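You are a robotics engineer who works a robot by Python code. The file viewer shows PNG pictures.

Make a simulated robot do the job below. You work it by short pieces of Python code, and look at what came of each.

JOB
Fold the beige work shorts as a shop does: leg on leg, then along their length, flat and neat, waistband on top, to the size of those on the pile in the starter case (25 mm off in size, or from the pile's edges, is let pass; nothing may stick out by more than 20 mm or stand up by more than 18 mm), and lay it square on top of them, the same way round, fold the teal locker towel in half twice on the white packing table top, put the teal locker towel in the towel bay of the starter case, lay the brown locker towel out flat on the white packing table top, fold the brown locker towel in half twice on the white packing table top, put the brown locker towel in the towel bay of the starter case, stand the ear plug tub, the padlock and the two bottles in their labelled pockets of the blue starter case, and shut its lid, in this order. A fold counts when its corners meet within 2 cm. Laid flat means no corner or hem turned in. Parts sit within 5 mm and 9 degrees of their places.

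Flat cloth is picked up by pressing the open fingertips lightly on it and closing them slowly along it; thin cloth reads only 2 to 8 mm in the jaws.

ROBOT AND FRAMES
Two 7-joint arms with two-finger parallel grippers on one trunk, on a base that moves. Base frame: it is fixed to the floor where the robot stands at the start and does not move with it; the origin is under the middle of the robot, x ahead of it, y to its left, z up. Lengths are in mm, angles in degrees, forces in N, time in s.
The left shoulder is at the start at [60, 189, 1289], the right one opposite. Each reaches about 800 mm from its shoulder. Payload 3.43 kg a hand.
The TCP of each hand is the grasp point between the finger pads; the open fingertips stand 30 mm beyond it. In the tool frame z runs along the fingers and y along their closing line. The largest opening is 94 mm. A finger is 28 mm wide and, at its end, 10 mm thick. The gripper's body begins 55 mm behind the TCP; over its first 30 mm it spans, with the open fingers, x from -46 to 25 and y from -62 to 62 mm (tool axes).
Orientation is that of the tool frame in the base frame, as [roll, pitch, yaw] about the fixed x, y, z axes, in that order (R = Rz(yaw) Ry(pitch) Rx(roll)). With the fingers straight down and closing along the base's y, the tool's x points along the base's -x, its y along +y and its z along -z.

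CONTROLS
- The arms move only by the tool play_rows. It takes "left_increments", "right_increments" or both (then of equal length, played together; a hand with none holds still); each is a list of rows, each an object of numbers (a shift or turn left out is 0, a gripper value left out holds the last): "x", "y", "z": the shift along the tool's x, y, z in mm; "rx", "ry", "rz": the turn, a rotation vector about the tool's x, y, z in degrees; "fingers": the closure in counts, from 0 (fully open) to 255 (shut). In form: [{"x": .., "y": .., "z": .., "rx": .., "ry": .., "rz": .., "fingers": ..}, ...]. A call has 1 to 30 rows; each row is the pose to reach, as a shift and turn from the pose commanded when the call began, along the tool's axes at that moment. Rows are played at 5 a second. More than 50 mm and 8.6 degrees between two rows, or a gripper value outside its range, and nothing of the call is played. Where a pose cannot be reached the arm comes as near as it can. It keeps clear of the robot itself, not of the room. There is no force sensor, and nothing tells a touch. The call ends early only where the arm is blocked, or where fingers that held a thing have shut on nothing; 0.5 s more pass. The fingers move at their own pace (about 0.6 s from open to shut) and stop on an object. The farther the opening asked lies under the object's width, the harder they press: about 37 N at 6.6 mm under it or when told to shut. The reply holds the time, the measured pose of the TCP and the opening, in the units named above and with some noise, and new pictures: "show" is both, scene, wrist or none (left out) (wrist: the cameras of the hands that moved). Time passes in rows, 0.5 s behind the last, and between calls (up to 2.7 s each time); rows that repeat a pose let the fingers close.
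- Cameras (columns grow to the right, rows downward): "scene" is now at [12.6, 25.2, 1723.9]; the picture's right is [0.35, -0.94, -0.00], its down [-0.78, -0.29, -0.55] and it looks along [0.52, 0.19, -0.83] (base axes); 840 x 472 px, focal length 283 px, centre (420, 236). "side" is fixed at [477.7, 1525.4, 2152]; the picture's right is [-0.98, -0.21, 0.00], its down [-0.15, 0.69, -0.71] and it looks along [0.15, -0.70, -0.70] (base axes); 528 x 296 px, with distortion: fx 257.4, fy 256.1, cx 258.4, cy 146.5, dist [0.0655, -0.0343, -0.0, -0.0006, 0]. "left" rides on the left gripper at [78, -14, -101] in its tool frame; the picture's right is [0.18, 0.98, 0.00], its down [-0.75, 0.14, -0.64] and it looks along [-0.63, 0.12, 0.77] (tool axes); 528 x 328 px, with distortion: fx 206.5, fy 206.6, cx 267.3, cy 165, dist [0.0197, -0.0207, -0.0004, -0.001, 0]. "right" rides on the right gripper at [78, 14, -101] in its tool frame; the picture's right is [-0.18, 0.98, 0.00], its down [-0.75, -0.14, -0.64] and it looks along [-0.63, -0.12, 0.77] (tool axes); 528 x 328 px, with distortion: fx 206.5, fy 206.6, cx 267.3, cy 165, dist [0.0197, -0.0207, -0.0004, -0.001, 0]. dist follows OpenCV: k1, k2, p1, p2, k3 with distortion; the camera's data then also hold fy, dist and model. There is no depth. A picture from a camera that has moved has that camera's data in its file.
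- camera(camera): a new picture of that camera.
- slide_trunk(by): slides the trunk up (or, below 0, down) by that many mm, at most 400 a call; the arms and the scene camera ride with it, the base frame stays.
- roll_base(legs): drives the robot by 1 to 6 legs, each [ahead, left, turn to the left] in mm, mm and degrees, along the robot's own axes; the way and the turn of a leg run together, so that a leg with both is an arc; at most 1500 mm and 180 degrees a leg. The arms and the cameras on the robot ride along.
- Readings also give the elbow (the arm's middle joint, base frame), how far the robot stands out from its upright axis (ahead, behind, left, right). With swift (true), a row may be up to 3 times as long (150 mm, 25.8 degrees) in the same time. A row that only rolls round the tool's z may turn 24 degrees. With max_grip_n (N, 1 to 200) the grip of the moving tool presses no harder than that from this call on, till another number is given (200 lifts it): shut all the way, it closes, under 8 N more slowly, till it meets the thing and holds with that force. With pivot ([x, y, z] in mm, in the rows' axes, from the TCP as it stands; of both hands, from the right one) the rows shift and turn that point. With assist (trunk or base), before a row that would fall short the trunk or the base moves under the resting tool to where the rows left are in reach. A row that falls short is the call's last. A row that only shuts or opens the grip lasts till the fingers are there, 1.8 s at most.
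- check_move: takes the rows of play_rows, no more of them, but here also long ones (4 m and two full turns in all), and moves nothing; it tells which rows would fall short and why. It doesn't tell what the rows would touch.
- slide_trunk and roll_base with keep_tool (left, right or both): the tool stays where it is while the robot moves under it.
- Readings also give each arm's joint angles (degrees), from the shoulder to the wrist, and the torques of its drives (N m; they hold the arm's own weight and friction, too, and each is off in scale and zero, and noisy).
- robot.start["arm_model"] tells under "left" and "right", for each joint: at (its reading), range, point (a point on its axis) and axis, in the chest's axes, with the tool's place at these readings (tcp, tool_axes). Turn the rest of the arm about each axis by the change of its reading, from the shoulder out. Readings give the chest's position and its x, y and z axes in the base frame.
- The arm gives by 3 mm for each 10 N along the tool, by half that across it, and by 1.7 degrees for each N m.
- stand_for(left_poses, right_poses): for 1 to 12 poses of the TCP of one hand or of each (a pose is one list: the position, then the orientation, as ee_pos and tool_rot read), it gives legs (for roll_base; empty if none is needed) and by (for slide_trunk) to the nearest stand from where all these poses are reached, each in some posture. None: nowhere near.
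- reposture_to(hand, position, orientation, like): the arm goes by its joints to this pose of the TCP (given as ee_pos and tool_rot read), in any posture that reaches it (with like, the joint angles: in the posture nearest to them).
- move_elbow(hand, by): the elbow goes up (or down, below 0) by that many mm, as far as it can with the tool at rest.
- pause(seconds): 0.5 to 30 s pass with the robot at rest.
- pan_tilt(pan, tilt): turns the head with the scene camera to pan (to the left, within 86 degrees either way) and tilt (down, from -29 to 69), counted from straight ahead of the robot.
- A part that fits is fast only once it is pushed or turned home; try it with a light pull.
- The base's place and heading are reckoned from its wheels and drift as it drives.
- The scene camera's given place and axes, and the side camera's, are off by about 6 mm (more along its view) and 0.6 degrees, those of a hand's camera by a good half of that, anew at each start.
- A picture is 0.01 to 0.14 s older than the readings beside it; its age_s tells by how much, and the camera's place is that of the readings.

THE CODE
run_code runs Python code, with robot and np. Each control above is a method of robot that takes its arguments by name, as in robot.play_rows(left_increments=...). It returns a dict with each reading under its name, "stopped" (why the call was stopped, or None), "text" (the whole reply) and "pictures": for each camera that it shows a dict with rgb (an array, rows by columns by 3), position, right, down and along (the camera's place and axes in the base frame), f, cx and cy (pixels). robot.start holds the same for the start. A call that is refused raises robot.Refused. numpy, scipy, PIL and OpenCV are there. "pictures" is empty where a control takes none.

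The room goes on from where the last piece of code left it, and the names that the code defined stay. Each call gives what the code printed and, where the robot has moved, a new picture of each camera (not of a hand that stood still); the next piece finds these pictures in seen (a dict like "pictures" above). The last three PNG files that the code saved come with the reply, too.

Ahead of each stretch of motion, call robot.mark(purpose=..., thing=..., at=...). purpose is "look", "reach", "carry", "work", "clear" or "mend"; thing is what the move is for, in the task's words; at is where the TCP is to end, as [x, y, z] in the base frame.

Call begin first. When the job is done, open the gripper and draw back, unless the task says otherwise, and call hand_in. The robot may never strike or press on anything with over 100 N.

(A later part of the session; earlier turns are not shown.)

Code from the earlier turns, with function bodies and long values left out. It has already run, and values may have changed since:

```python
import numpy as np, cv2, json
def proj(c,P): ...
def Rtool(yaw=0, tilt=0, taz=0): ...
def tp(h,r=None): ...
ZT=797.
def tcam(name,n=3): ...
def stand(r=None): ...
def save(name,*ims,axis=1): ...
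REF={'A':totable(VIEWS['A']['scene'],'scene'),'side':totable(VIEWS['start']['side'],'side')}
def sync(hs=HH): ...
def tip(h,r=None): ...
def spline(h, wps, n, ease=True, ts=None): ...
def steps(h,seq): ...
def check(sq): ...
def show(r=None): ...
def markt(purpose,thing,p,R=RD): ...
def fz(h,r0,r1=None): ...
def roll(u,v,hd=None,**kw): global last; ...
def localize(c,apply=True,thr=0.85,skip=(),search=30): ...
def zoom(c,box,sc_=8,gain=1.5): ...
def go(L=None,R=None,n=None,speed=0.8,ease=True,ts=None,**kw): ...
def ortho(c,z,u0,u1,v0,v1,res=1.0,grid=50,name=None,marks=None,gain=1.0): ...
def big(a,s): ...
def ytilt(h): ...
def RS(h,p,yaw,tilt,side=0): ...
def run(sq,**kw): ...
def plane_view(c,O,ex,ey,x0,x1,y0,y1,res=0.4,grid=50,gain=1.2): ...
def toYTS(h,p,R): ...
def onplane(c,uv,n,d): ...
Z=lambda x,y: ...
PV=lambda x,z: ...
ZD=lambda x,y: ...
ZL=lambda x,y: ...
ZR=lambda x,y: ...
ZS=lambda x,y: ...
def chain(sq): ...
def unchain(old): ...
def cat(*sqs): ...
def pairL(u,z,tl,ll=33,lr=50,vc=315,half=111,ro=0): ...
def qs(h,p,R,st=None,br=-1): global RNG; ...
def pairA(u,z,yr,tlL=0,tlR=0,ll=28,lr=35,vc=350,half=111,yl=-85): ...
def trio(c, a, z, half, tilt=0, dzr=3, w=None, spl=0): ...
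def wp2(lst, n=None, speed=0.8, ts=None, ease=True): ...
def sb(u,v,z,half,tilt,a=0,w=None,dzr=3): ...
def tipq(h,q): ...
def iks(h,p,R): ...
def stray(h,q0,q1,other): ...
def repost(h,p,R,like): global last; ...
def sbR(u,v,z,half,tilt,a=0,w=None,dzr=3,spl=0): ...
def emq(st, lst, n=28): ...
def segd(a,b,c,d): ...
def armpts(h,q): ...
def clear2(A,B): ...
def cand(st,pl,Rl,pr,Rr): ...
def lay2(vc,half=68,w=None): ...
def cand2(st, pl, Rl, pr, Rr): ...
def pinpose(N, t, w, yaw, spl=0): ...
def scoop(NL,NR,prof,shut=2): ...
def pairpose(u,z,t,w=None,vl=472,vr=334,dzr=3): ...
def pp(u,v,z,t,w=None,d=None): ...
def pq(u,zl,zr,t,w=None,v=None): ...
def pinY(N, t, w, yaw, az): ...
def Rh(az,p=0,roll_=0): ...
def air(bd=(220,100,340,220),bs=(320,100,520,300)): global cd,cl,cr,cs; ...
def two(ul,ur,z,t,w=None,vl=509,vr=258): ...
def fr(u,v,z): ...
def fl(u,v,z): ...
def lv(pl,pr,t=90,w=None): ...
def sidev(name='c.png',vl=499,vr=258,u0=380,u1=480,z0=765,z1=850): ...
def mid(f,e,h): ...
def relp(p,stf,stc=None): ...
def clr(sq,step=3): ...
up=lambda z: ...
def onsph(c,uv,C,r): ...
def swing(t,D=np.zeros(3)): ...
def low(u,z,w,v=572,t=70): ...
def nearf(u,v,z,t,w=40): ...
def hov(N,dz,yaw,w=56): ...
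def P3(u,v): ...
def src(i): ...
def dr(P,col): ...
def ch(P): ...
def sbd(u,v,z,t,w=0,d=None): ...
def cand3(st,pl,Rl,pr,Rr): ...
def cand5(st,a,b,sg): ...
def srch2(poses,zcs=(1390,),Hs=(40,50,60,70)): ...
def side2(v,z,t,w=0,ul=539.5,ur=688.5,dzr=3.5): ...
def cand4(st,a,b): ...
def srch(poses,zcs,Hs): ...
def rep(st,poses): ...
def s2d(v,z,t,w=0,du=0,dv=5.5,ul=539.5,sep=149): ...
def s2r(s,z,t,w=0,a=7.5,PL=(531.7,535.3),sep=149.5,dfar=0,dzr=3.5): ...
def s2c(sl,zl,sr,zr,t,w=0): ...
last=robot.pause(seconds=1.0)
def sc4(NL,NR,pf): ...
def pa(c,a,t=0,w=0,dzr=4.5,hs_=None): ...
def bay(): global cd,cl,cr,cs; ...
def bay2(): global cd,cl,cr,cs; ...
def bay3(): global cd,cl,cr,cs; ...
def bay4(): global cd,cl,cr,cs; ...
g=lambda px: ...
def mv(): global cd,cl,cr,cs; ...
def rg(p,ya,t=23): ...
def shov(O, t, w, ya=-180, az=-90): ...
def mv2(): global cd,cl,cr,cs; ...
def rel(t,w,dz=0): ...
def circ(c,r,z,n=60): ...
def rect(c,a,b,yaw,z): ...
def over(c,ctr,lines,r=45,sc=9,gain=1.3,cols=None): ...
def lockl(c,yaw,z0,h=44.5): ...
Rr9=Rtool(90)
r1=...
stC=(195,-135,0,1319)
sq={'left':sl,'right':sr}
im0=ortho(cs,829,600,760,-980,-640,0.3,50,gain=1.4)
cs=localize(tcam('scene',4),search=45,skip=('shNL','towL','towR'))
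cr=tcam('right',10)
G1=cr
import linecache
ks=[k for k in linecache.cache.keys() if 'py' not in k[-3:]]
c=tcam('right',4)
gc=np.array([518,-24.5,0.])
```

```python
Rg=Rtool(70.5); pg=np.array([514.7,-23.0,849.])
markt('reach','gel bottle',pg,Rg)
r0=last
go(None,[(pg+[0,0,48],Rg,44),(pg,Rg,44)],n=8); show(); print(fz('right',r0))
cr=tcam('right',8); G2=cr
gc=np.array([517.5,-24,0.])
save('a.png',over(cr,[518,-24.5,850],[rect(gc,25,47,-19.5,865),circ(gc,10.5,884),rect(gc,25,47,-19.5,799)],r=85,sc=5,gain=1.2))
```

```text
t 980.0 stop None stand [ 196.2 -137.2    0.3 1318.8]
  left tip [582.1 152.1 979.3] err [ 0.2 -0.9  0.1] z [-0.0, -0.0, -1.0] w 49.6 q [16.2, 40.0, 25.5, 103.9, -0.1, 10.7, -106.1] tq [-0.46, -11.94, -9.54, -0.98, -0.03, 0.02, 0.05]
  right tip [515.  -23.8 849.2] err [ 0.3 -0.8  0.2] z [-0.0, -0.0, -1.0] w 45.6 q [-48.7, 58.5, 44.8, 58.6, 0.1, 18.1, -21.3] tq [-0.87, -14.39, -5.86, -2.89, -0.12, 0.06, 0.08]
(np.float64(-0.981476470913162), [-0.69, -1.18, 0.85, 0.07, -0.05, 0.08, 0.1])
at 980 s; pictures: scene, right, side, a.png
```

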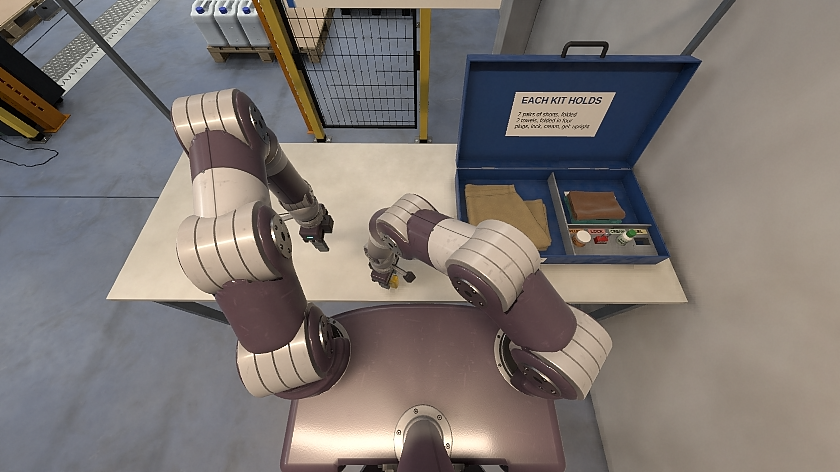

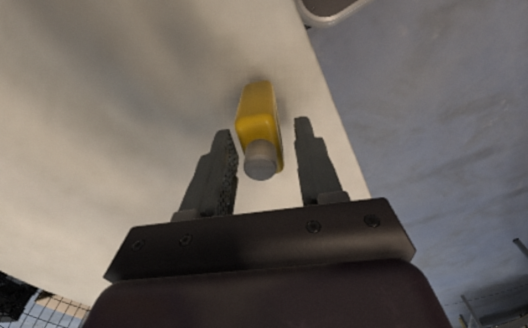

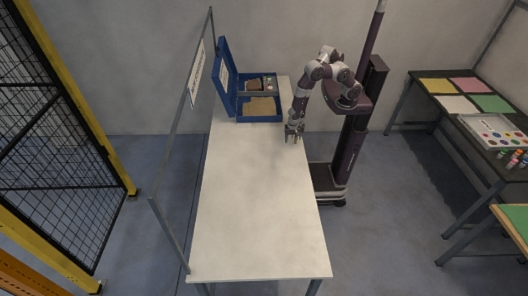

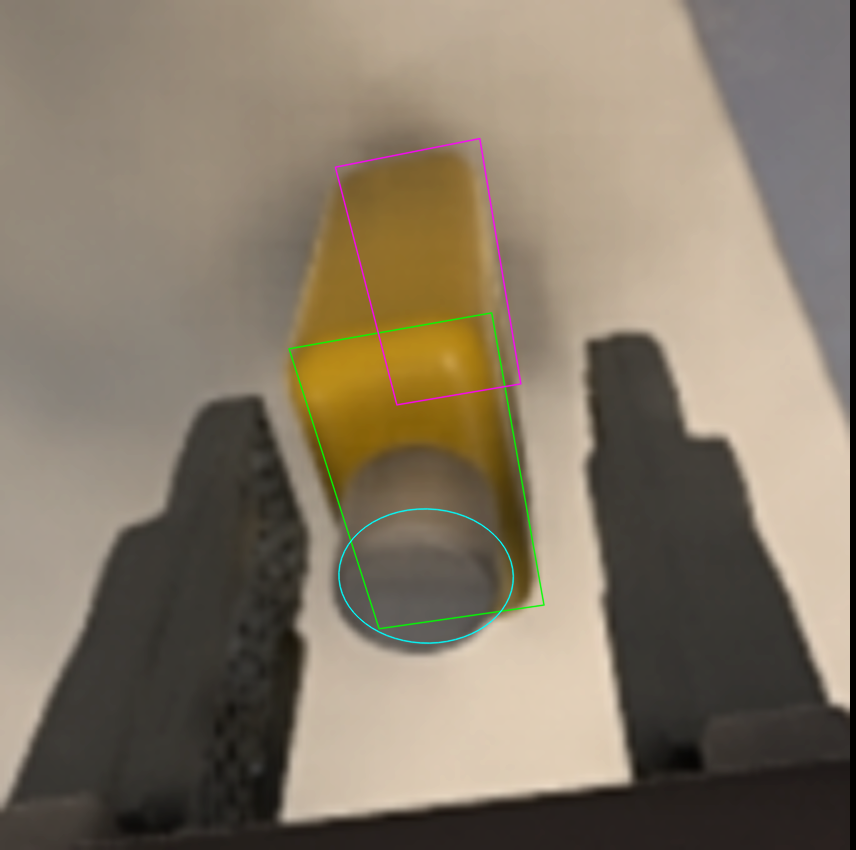

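```python
pg=np.array([514.9,-22.8,844.])
run({'right':[(pg,Rg,36),(pg,Rg,0),(pg,Rg,0)]},max_grip_n=20); show(); print(fz('right',r0))
cr=tcam('right',10); G3=cr
gc=np.array([518,-24,0.])
save('a.png',over(cr,[518,-24.5,850],[rect(gc,24,46,-19.5,860),circ(gc,10.5,884),rect(gc,24,46,-19.5,799)],r=85,sc=5,gain=1.2),ortho(cr,799,480,560,-70,20,0.1,10,gain=1.3))
```

```text
t 981.3 stop None stand [ 196.2 -137.2    0.3 1318.7]
  left tip [582.2 152.1 979.2] err [ 0.3 -0.8  0. ] z [-0.0, -0.0, -1.0] w 49.6 q [16.2, 40.0, 25.5, 103.8, -0.1, 10.7, -106.2] tq [-0.53, -12.38, -9.29, -0.87, -0.04, -0.08, 0.06]
  right tip [514.8 -23.6 844.5] err [-0.1 -0.8  0.5] z [-0.0, 0.0, -1.0] w 29.9 q [-48.6, 59.4, 44.7, 58.1, 0.2, 17.6, -21.5] tq [-0.89, -13.51, -6.11, -3.12, -0.22, 0.11, 0.06]
(np.float64(0.07883476912803365), [-0.71, -0.3, 0.6, -0.16, -0.15, 0.13, 0.08])
at 981 s; pictures: scene, right, side, a.png
```

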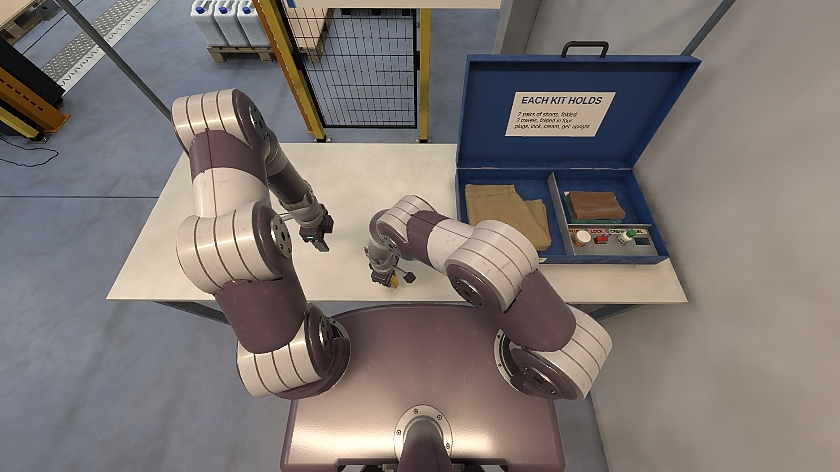

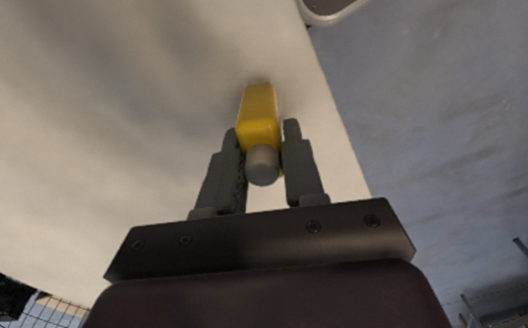

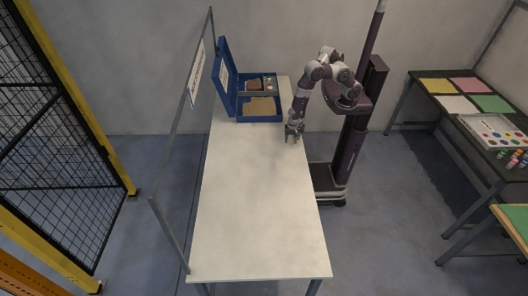

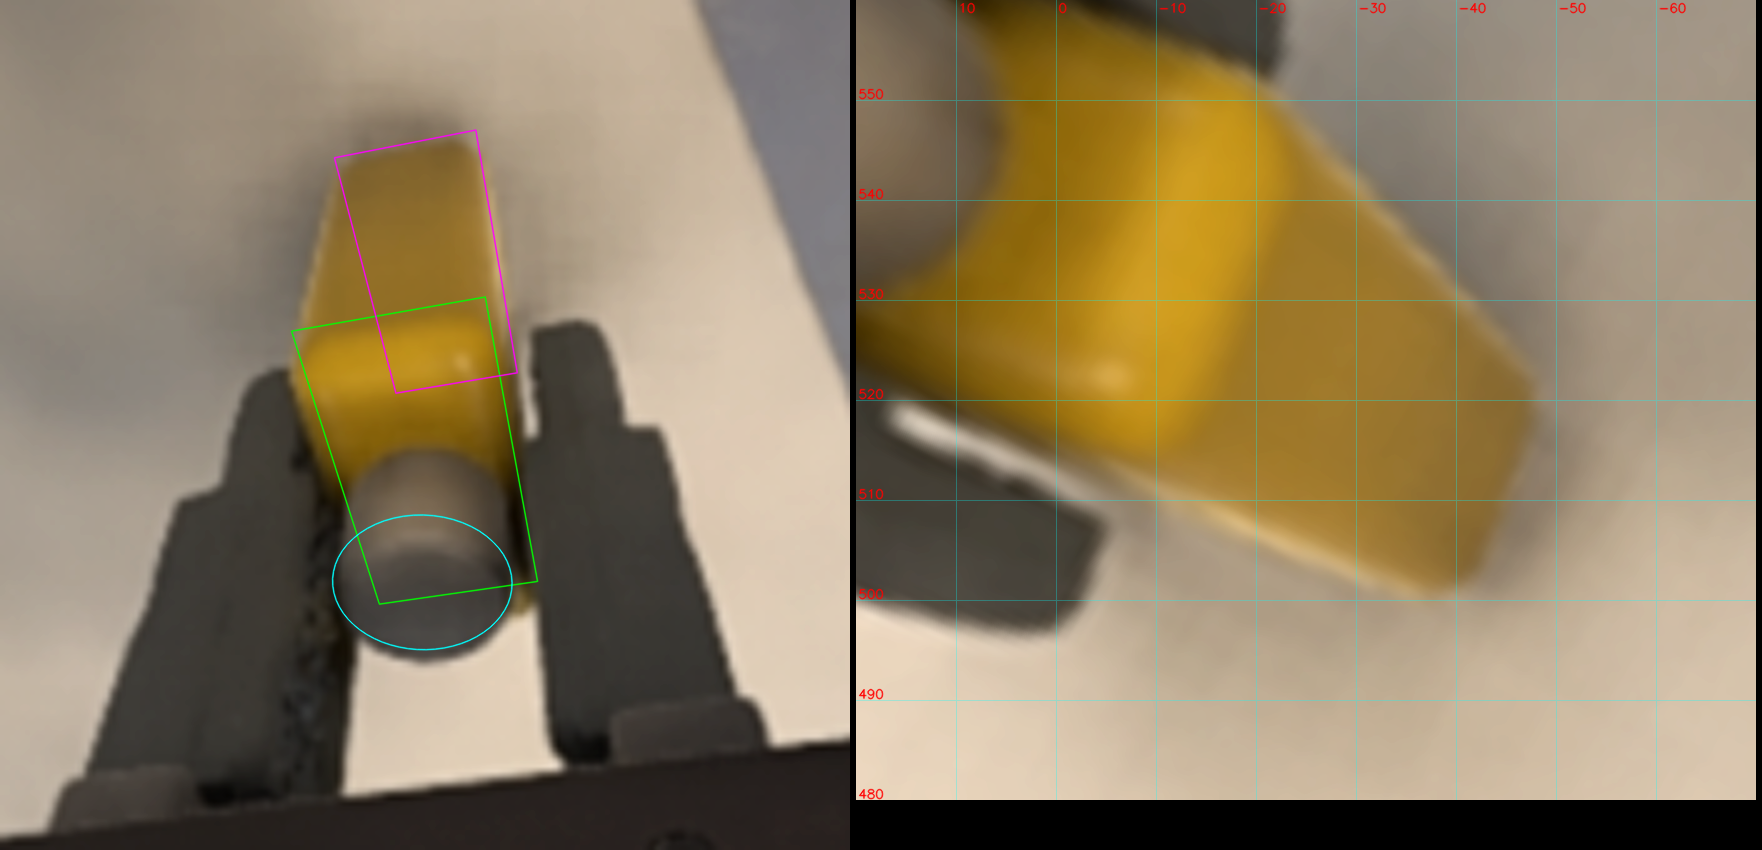

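```python
r=robot.camera(camera='right'); print({k:r[k] for k in r if 'width' in k or k=='clock'})
cr=tcam('right',10); G3=cr
save('a.png',over(cr,[518,-24.5,850],[rect(gc,24,46,-19.5,860),circ(gc,10.5,884),rect(gc,24,46,-19.5,799)],r=85,sc=5,gain=1.2),ortho(cr,799,480,560,-70,20,0.1,10,gain=1.3))
```

```text
{}
at 981 s; pictures: a.png
```

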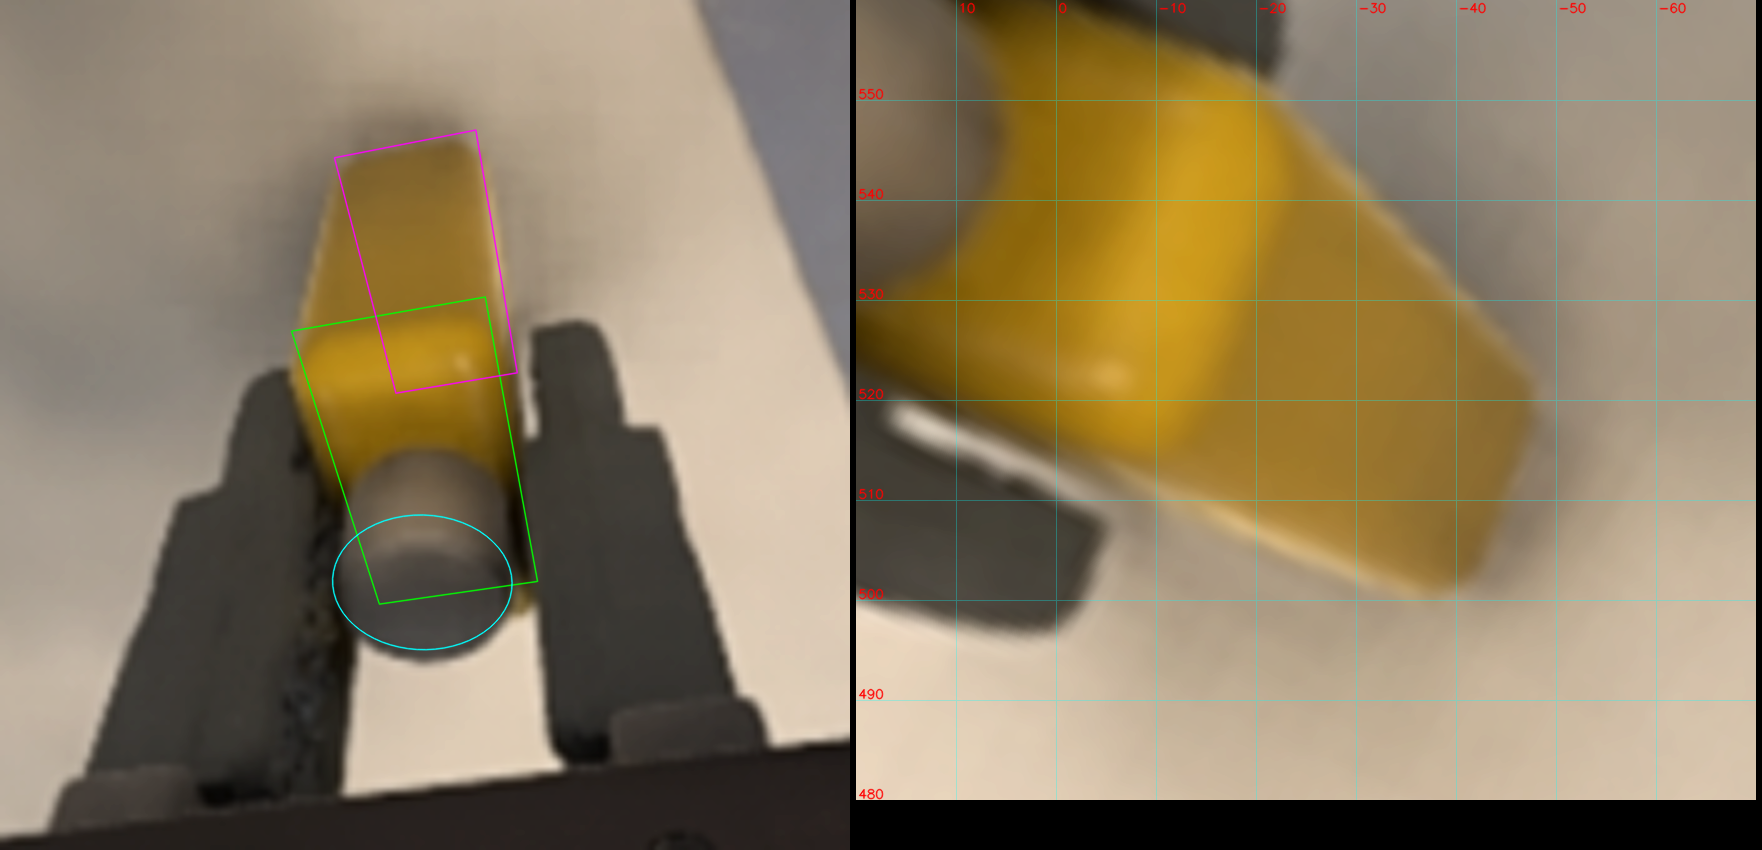

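```python
last=robot.pause(seconds=0.5); show()
cr=tcam('right',10); G3=cr
save('a.png',over(cr,[518,-24.5,850],[rect(gc,24,46,-19.5,860),circ(gc,10.5,884),rect(gc,24,46,-19.5,799)],r=85,sc=5,gain=1.2),ortho(cr,799,480,560,-70,20,0.1,10,gain=1.3))
```

```text
t 981.8 stop None stand [ 196.2 -137.2    0.3 1318.7]
  left tip [582.1 152.1 979.3] err [ 0.2 -0.9  0.1] z [-0.0, -0.0, -1.0] w 49.6 q [16.2, 40.0, 25.5, 103.9, -0.1, 10.7, -106.1] tq [-1.0, -11.65, -9.49, -1.28, 0.01, 0.02, 0.07]
  right tip [514.7 -23.6 844.5] err [-0.2 -0.8  0.5] z [-0.0, 0.0, -1.0] w 29.9 q [-48.6, 59.4, 44.7, 58.1, 0.2, 17.6, -21.4] tq [-0.68, -14.45, -6.45, -3.18, -0.06, 0.19, -0.01]
at 982 s; pictures: scene, side, a.png
```

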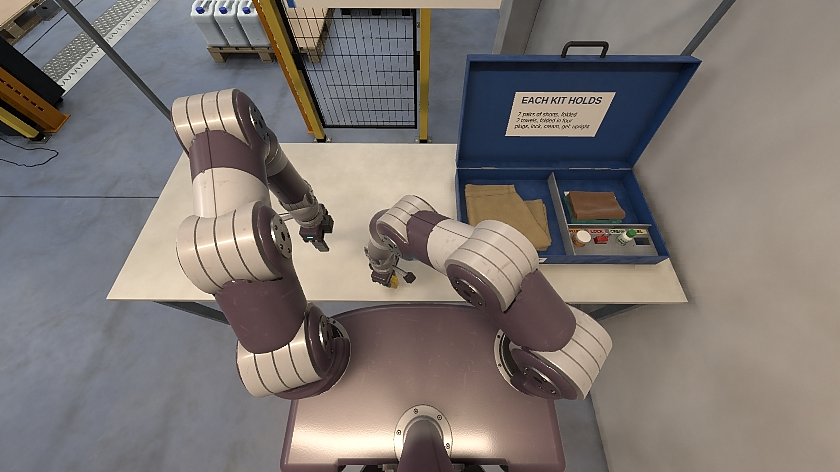

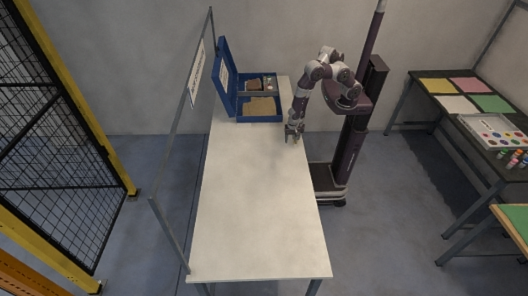

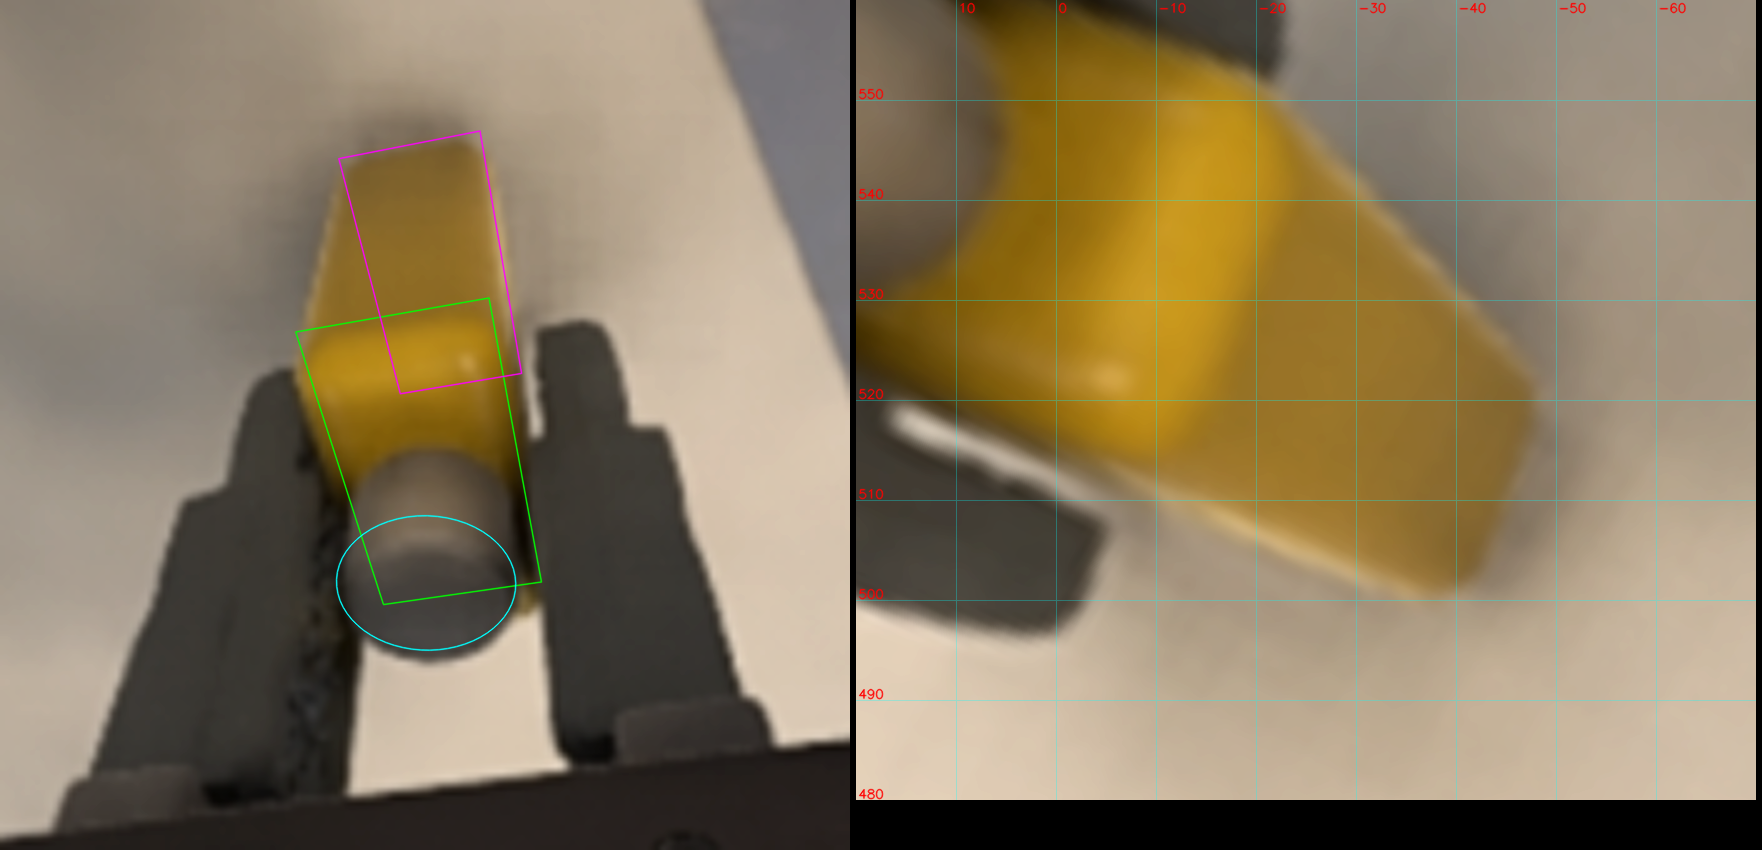

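```python
print(r1['left_width'])
P,R=tp('right'); T=tip('right')
def tv(c,d,g=1.5):
    return plane_view(c,np.r_[T[:2],d],R[:,1],R[:,0],-35,35,-45,45,0.12,5,g)
save('a.png',tv(G1,860),tv(G2,860),tv(G3,860))
save('b.png',tv(G1,845),tv(G2,845),tv(G3,845))
cl=tcam('left',10); cs=tcam('scene',10)
print(proj(cl,[518,-24,840]),proj(cs,[518,-24,840]))
save('c.png',over(cl,[518,-24,840],[],r=40,sc=9),over(cs,[518,-24,840],[],r=25,sc=14))
```

```text
32.6
[211.3 168.7] [387.5 277. ]
at 982 s; pictures: a.png, b.png, c.png
```

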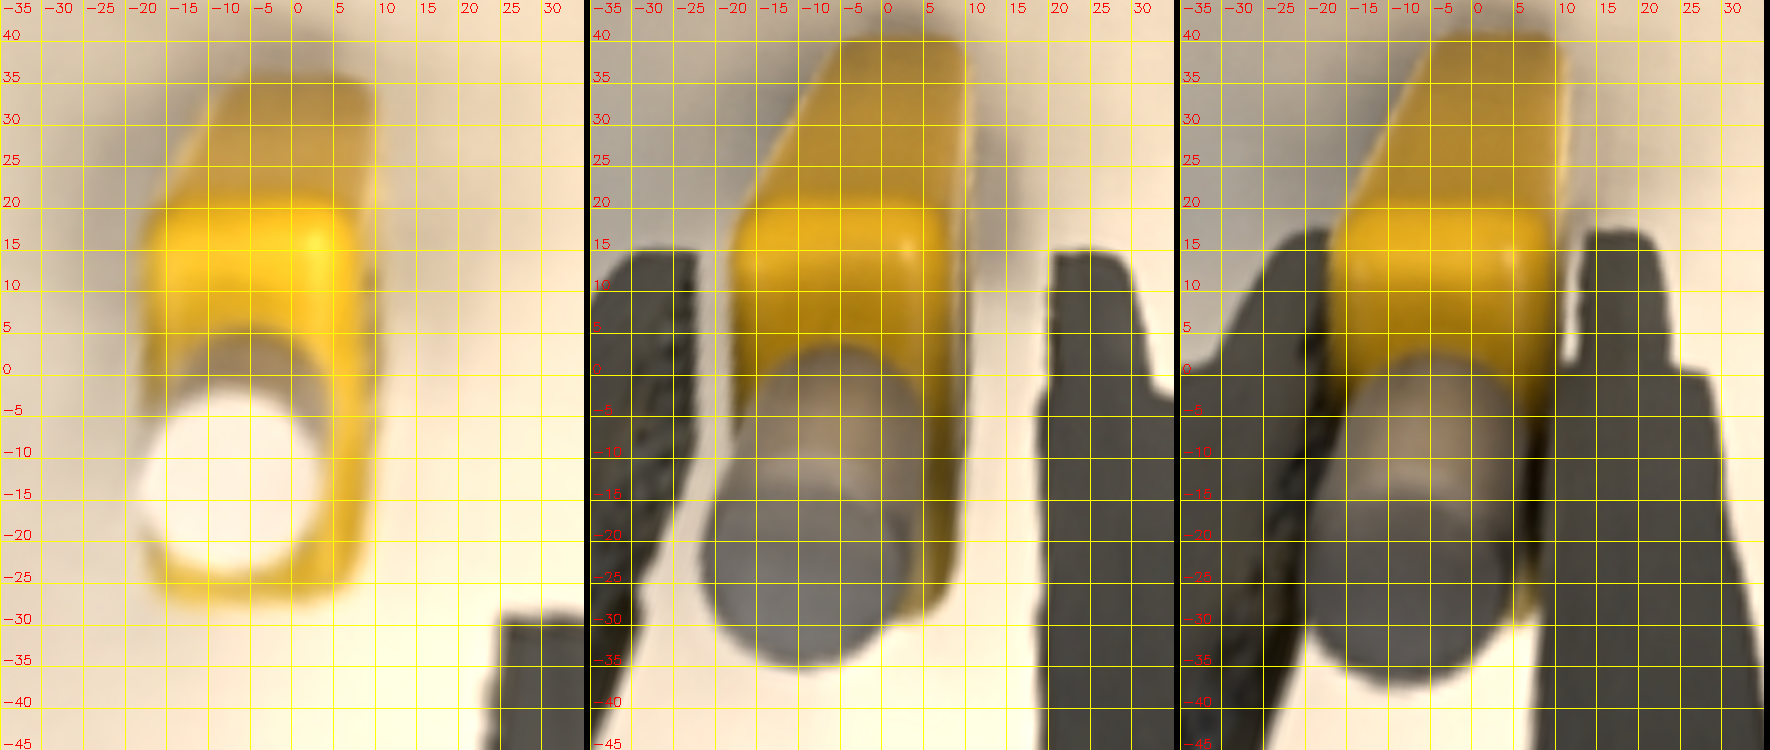

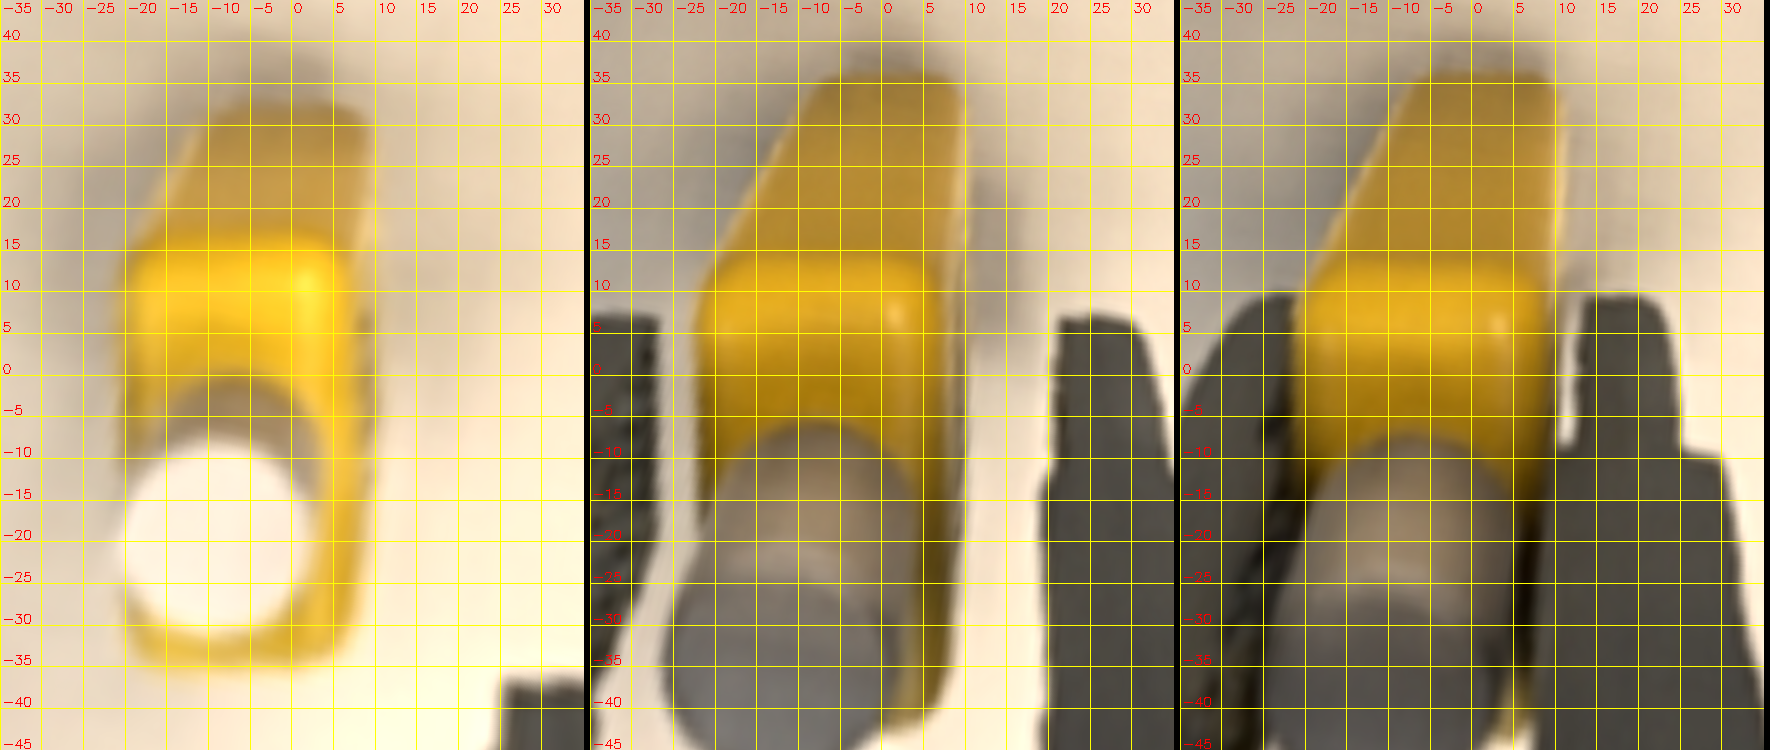

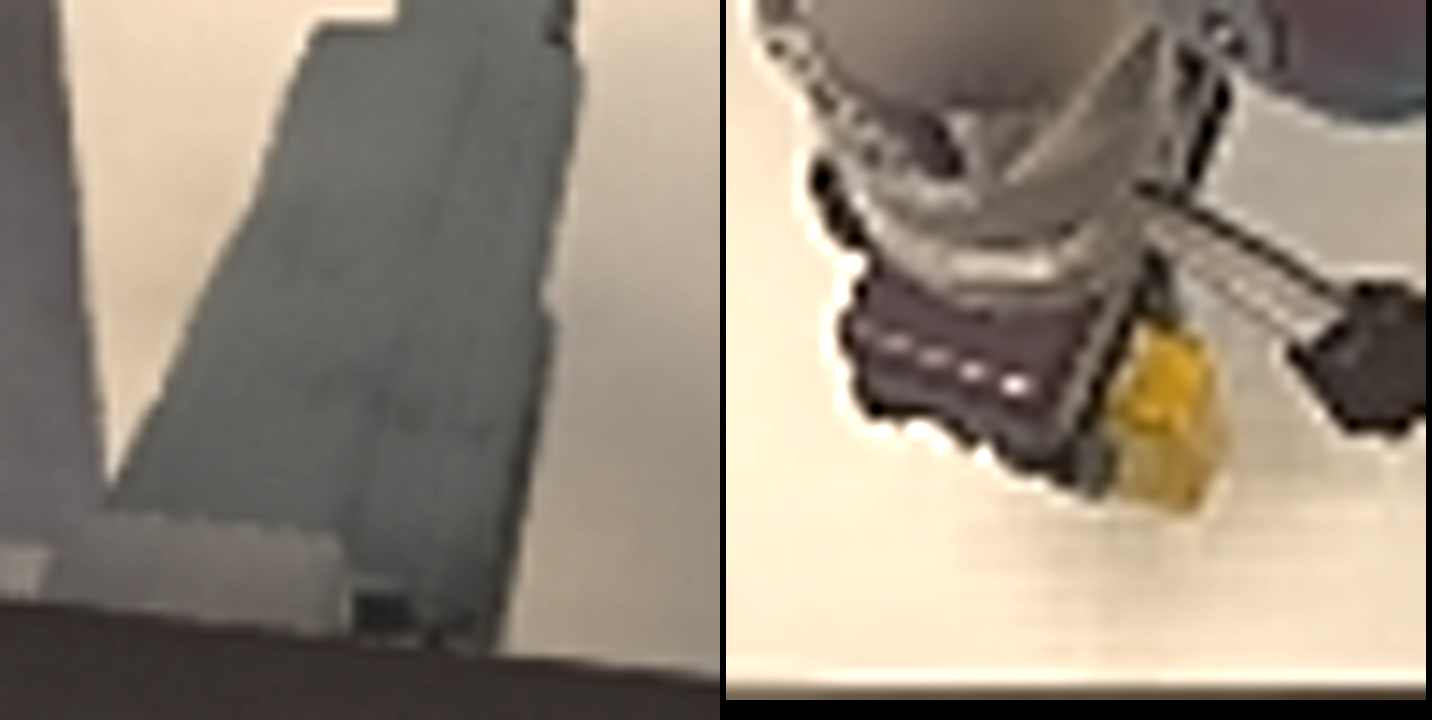

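```python
P,R=tp('right'); T=tip('right')
GELoff=R.T@(np.r_[(T+R[:,0]*(-3.5)+R[:,1]*(-3.4))[:2],799]-T); print(GELoff)
markt('carry','gel bottle',(672,-924,849),Rr9)
stG=(282,-690,0,1319); hd=stand()[2]
pr=relp([668,-915,965],stG); print(pr)
n=14
sr=spline('right',[(pg+[0,0,60],Rg,0),((545,-150,960),Rtool(80),0),(pr,Rtool(90+hd),0)],n)
sq={'right':sr[:3]}; print([np.round(p) for p,_,_ in sr], steps('right',sr), check({'right':sr})[:120])
cs=tcam('scene',4)
```

```text
[-3.5 -3.5 45.5]
[ 583.4 -360.2  965. ]
[array([515., -23., 864.]), array([515., -23., 888.]), array([515., -23., 908.]), array([519., -39., 926.]), array([527., -73., 943.]), array([ 537., -116.,  955.]), array([ 546., -155.,  960.]), array([ 553., -191.,  962.]), array([ 560., -226.,  963.]), array([ 567., -260.,  964.]), array([ 572., -292.,  965.]), array([ 577., -320.,  965.]), array([ 581., -343.,  965.]), array([ 583., -360.,  965.])] 0.9209853666522666 every row is in reach
at 982 s; pictures: scene, side
```

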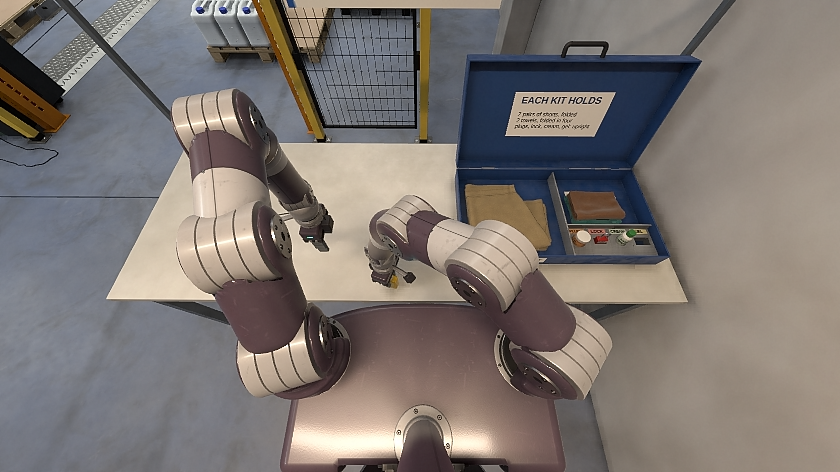

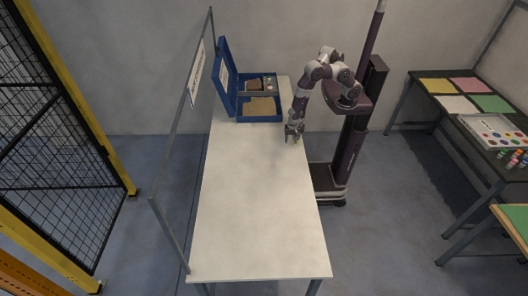

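```python
run({'right':[(pg+[0,0,z],Rg,0) for z in(6,16,28)]}); show()
cr=tcam('right',8); G4=cr
P,R=tp('right'); T=tip('right')
save('a.png',plane_view(G4,T+[0,0,15.5],R[:,1],R[:,0],-35,35,-45,45,0.12,5,1.5),over(cr,T,[],r=85,sc=4.4,gain=1.2) if False else zoom(cr,(175,55,345,225),4,1.2))
```

```text
t 982.8 stop None stand [ 196.2 -137.2    0.3 1318.7]
  left tip [582.  152.  979.3] err [ 0.1 -0.9  0.1] z [-0.0, -0.0, -1.0] w 49.6 q [16.2, 40.0, 25.5, 103.8, 0.0, 10.7, -106.2] tq [-0.64, -11.9, -9.8, -1.27, -0.02, 0.05, 0.09]
  right tip [514.5 -24.3 872.1] err [-0.4 -1.5  0.1] z [-0.0, 0.0, -1.0] w 29.9 q [-48.6, 53.5, 45.8, 62.2, 0.1, 18.4, -21.4] tq [-0.78, -13.59, -6.71, -3.6, -0.11, 0.16, -0.08]
at 983 s; pictures: scene, right, side, a.png
```

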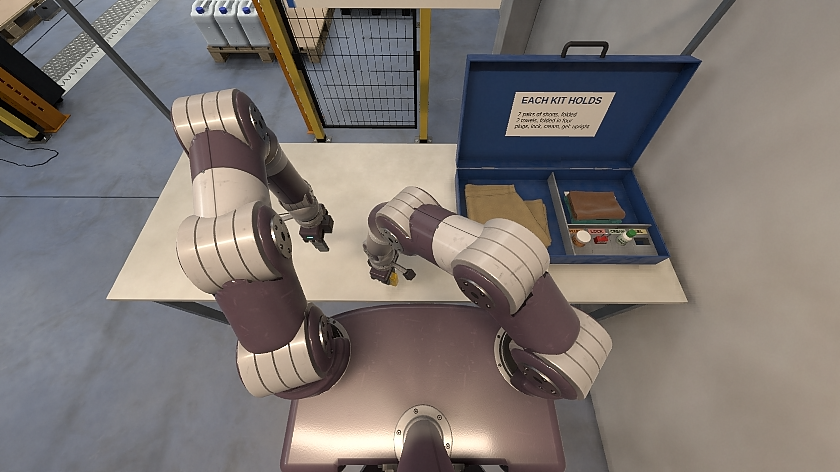

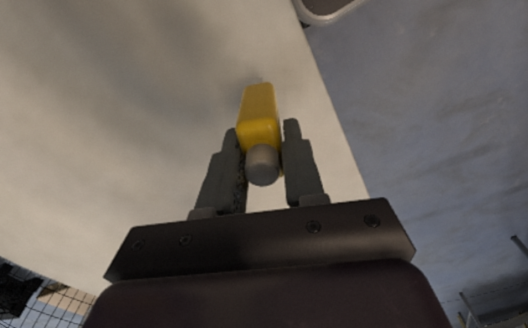

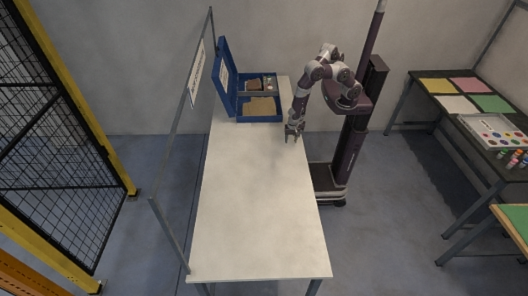

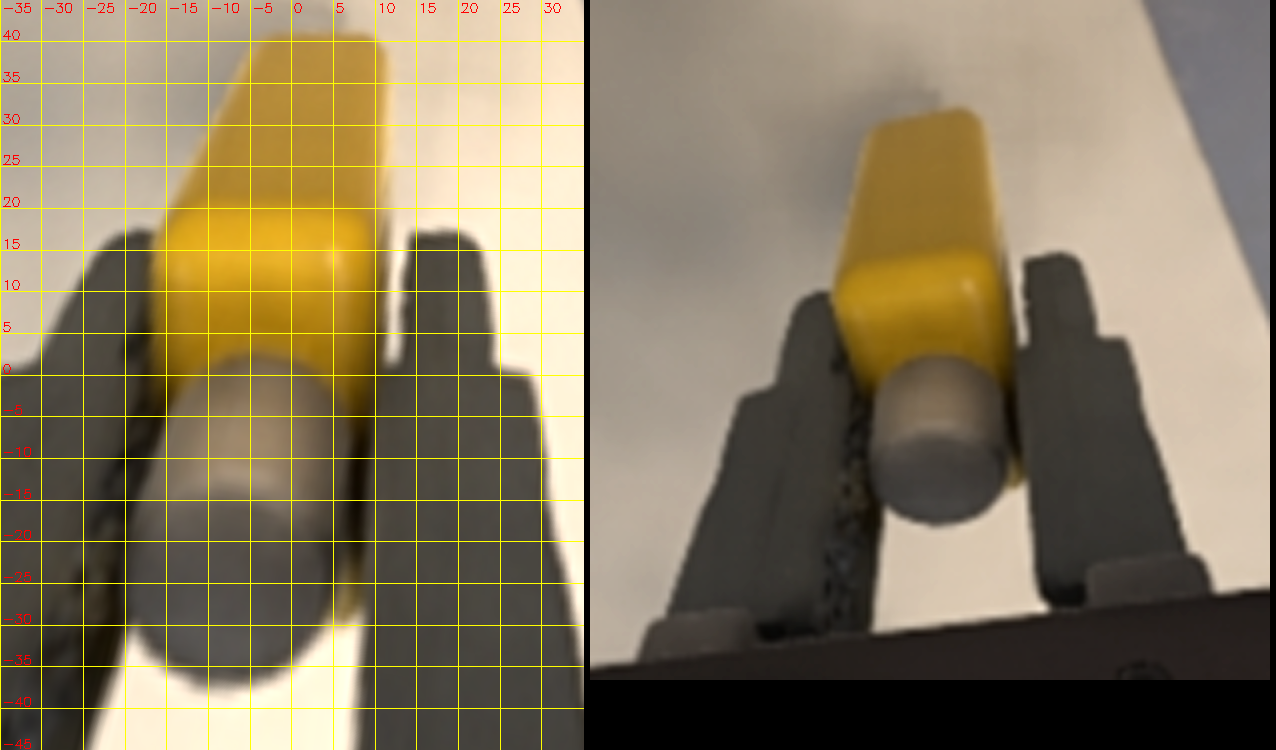

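```python
cs=tcam('scene',10); S_G=cs
print(list(REF.keys()), [np.round(REF[k]['position']).tolist() for k in REF])
hp=np.array([1150,-620,1245.])
ims=[]
for c in [cs]+[REF[k] for k in REF]:
    uv=proj(c,hp); H,W_=c['rgb'].shape[:2]
    ok=30<uv[0]<W_-30 and 10<uv[1]<H-10
    print(np.round(uv),ok)
save('a.png',zoom(cs,(450,25,720,200),6,1.3))
```

```text
['A', 'side', 'start', 'B', 'C', 'D', 'D2', 'E', 'F', 'Fr', 'Fs', 'P1', 'P1l', 'P1r', 'P2', 'P2l', 'P2r'] [[435.0, -24.0, 1598.0], [819.0, 1375.0, 2154.0], [24.0, 25.0, 1716.0], [429.0, -276.0, 1598.0], [359.0, 33.0, 1649.0], [365.0, -440.0, 1649.0], [365.0, -440.0, 1652.0], [343.0, 508.0, 1652.0], [346.0, 505.0, 1653.0], [771.0, 829.0, 1120.0], [819.0, 1375.0, 2154.0], [407.0, -667.0, 1750.0], [743.0, -531.0, 1143.0], [744.0, -821.0, 1144.0], [406.0, -668.0, 1750.0], [690.0, -665.0, 1078.0], [694.0, -954.0, 1078.0]]
[580.  40.] True
[935. 136.] False
[210.  51.] True
[648.  56.] True
[763.  86.] True
[681.  37.] True
[489.  35.] True
[488.  37.] True
[1949.  694.] False
[1957.  695.] False
[130. 526.] False
[210.  51.] True
[401.  84.] True
[2741. 1342.] False
[-405.  678.] False
[400.  84.] True
[-10000. -10000.] False
[-370.  906.] False
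at 983 s; pictures: a.png
```

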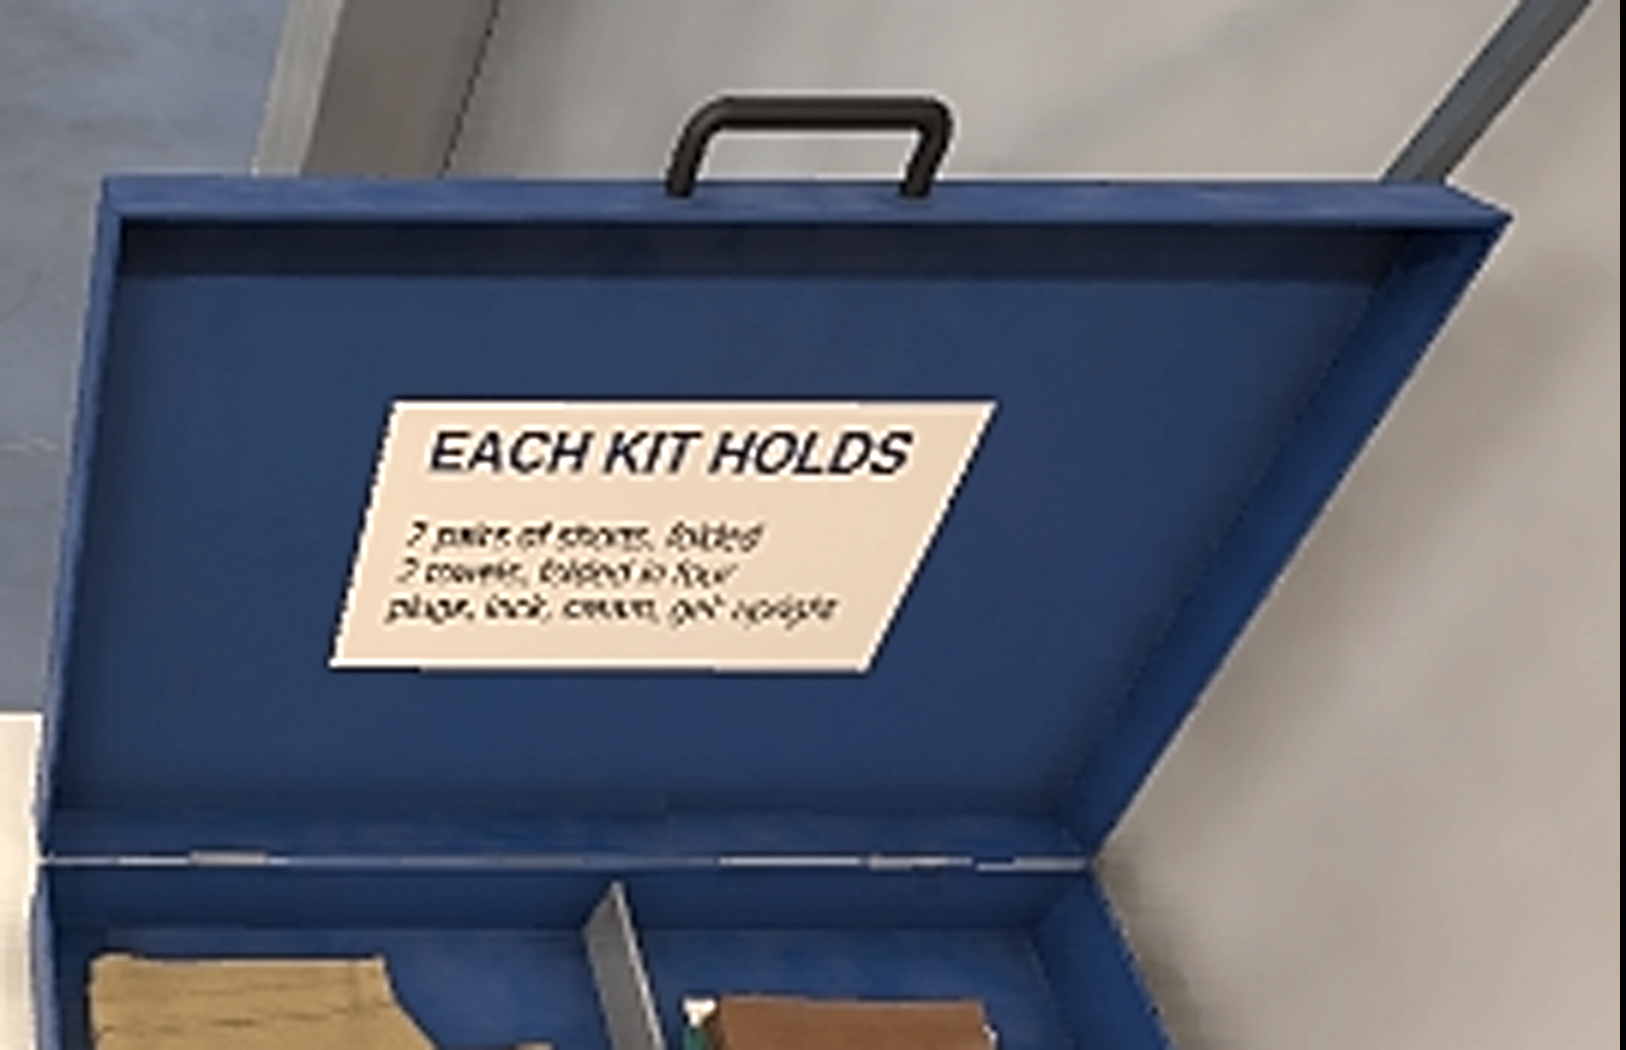

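```python
views=[('now',cs)]+[(k,REF[k]) for k in('start','B','C','D','P1','P2','A')]
th=np.radians(25); er=np.array([np.sin(th),0,np.cos(th)]); et=np.array([np.cos(th),0,-np.sin(th)])
O=np.array([953,0,876.])
ims=[plane_view(c,O+et*28,np.array([0,-1.,0]),er,530,730,350,470,0.45,20,1.3) for k,c in views]
save('a.png',np.vstack([np.hstack(ims[:4]),np.hstack(ims[4:])]))
```

```text
at 983 s; pictures: a.png
```

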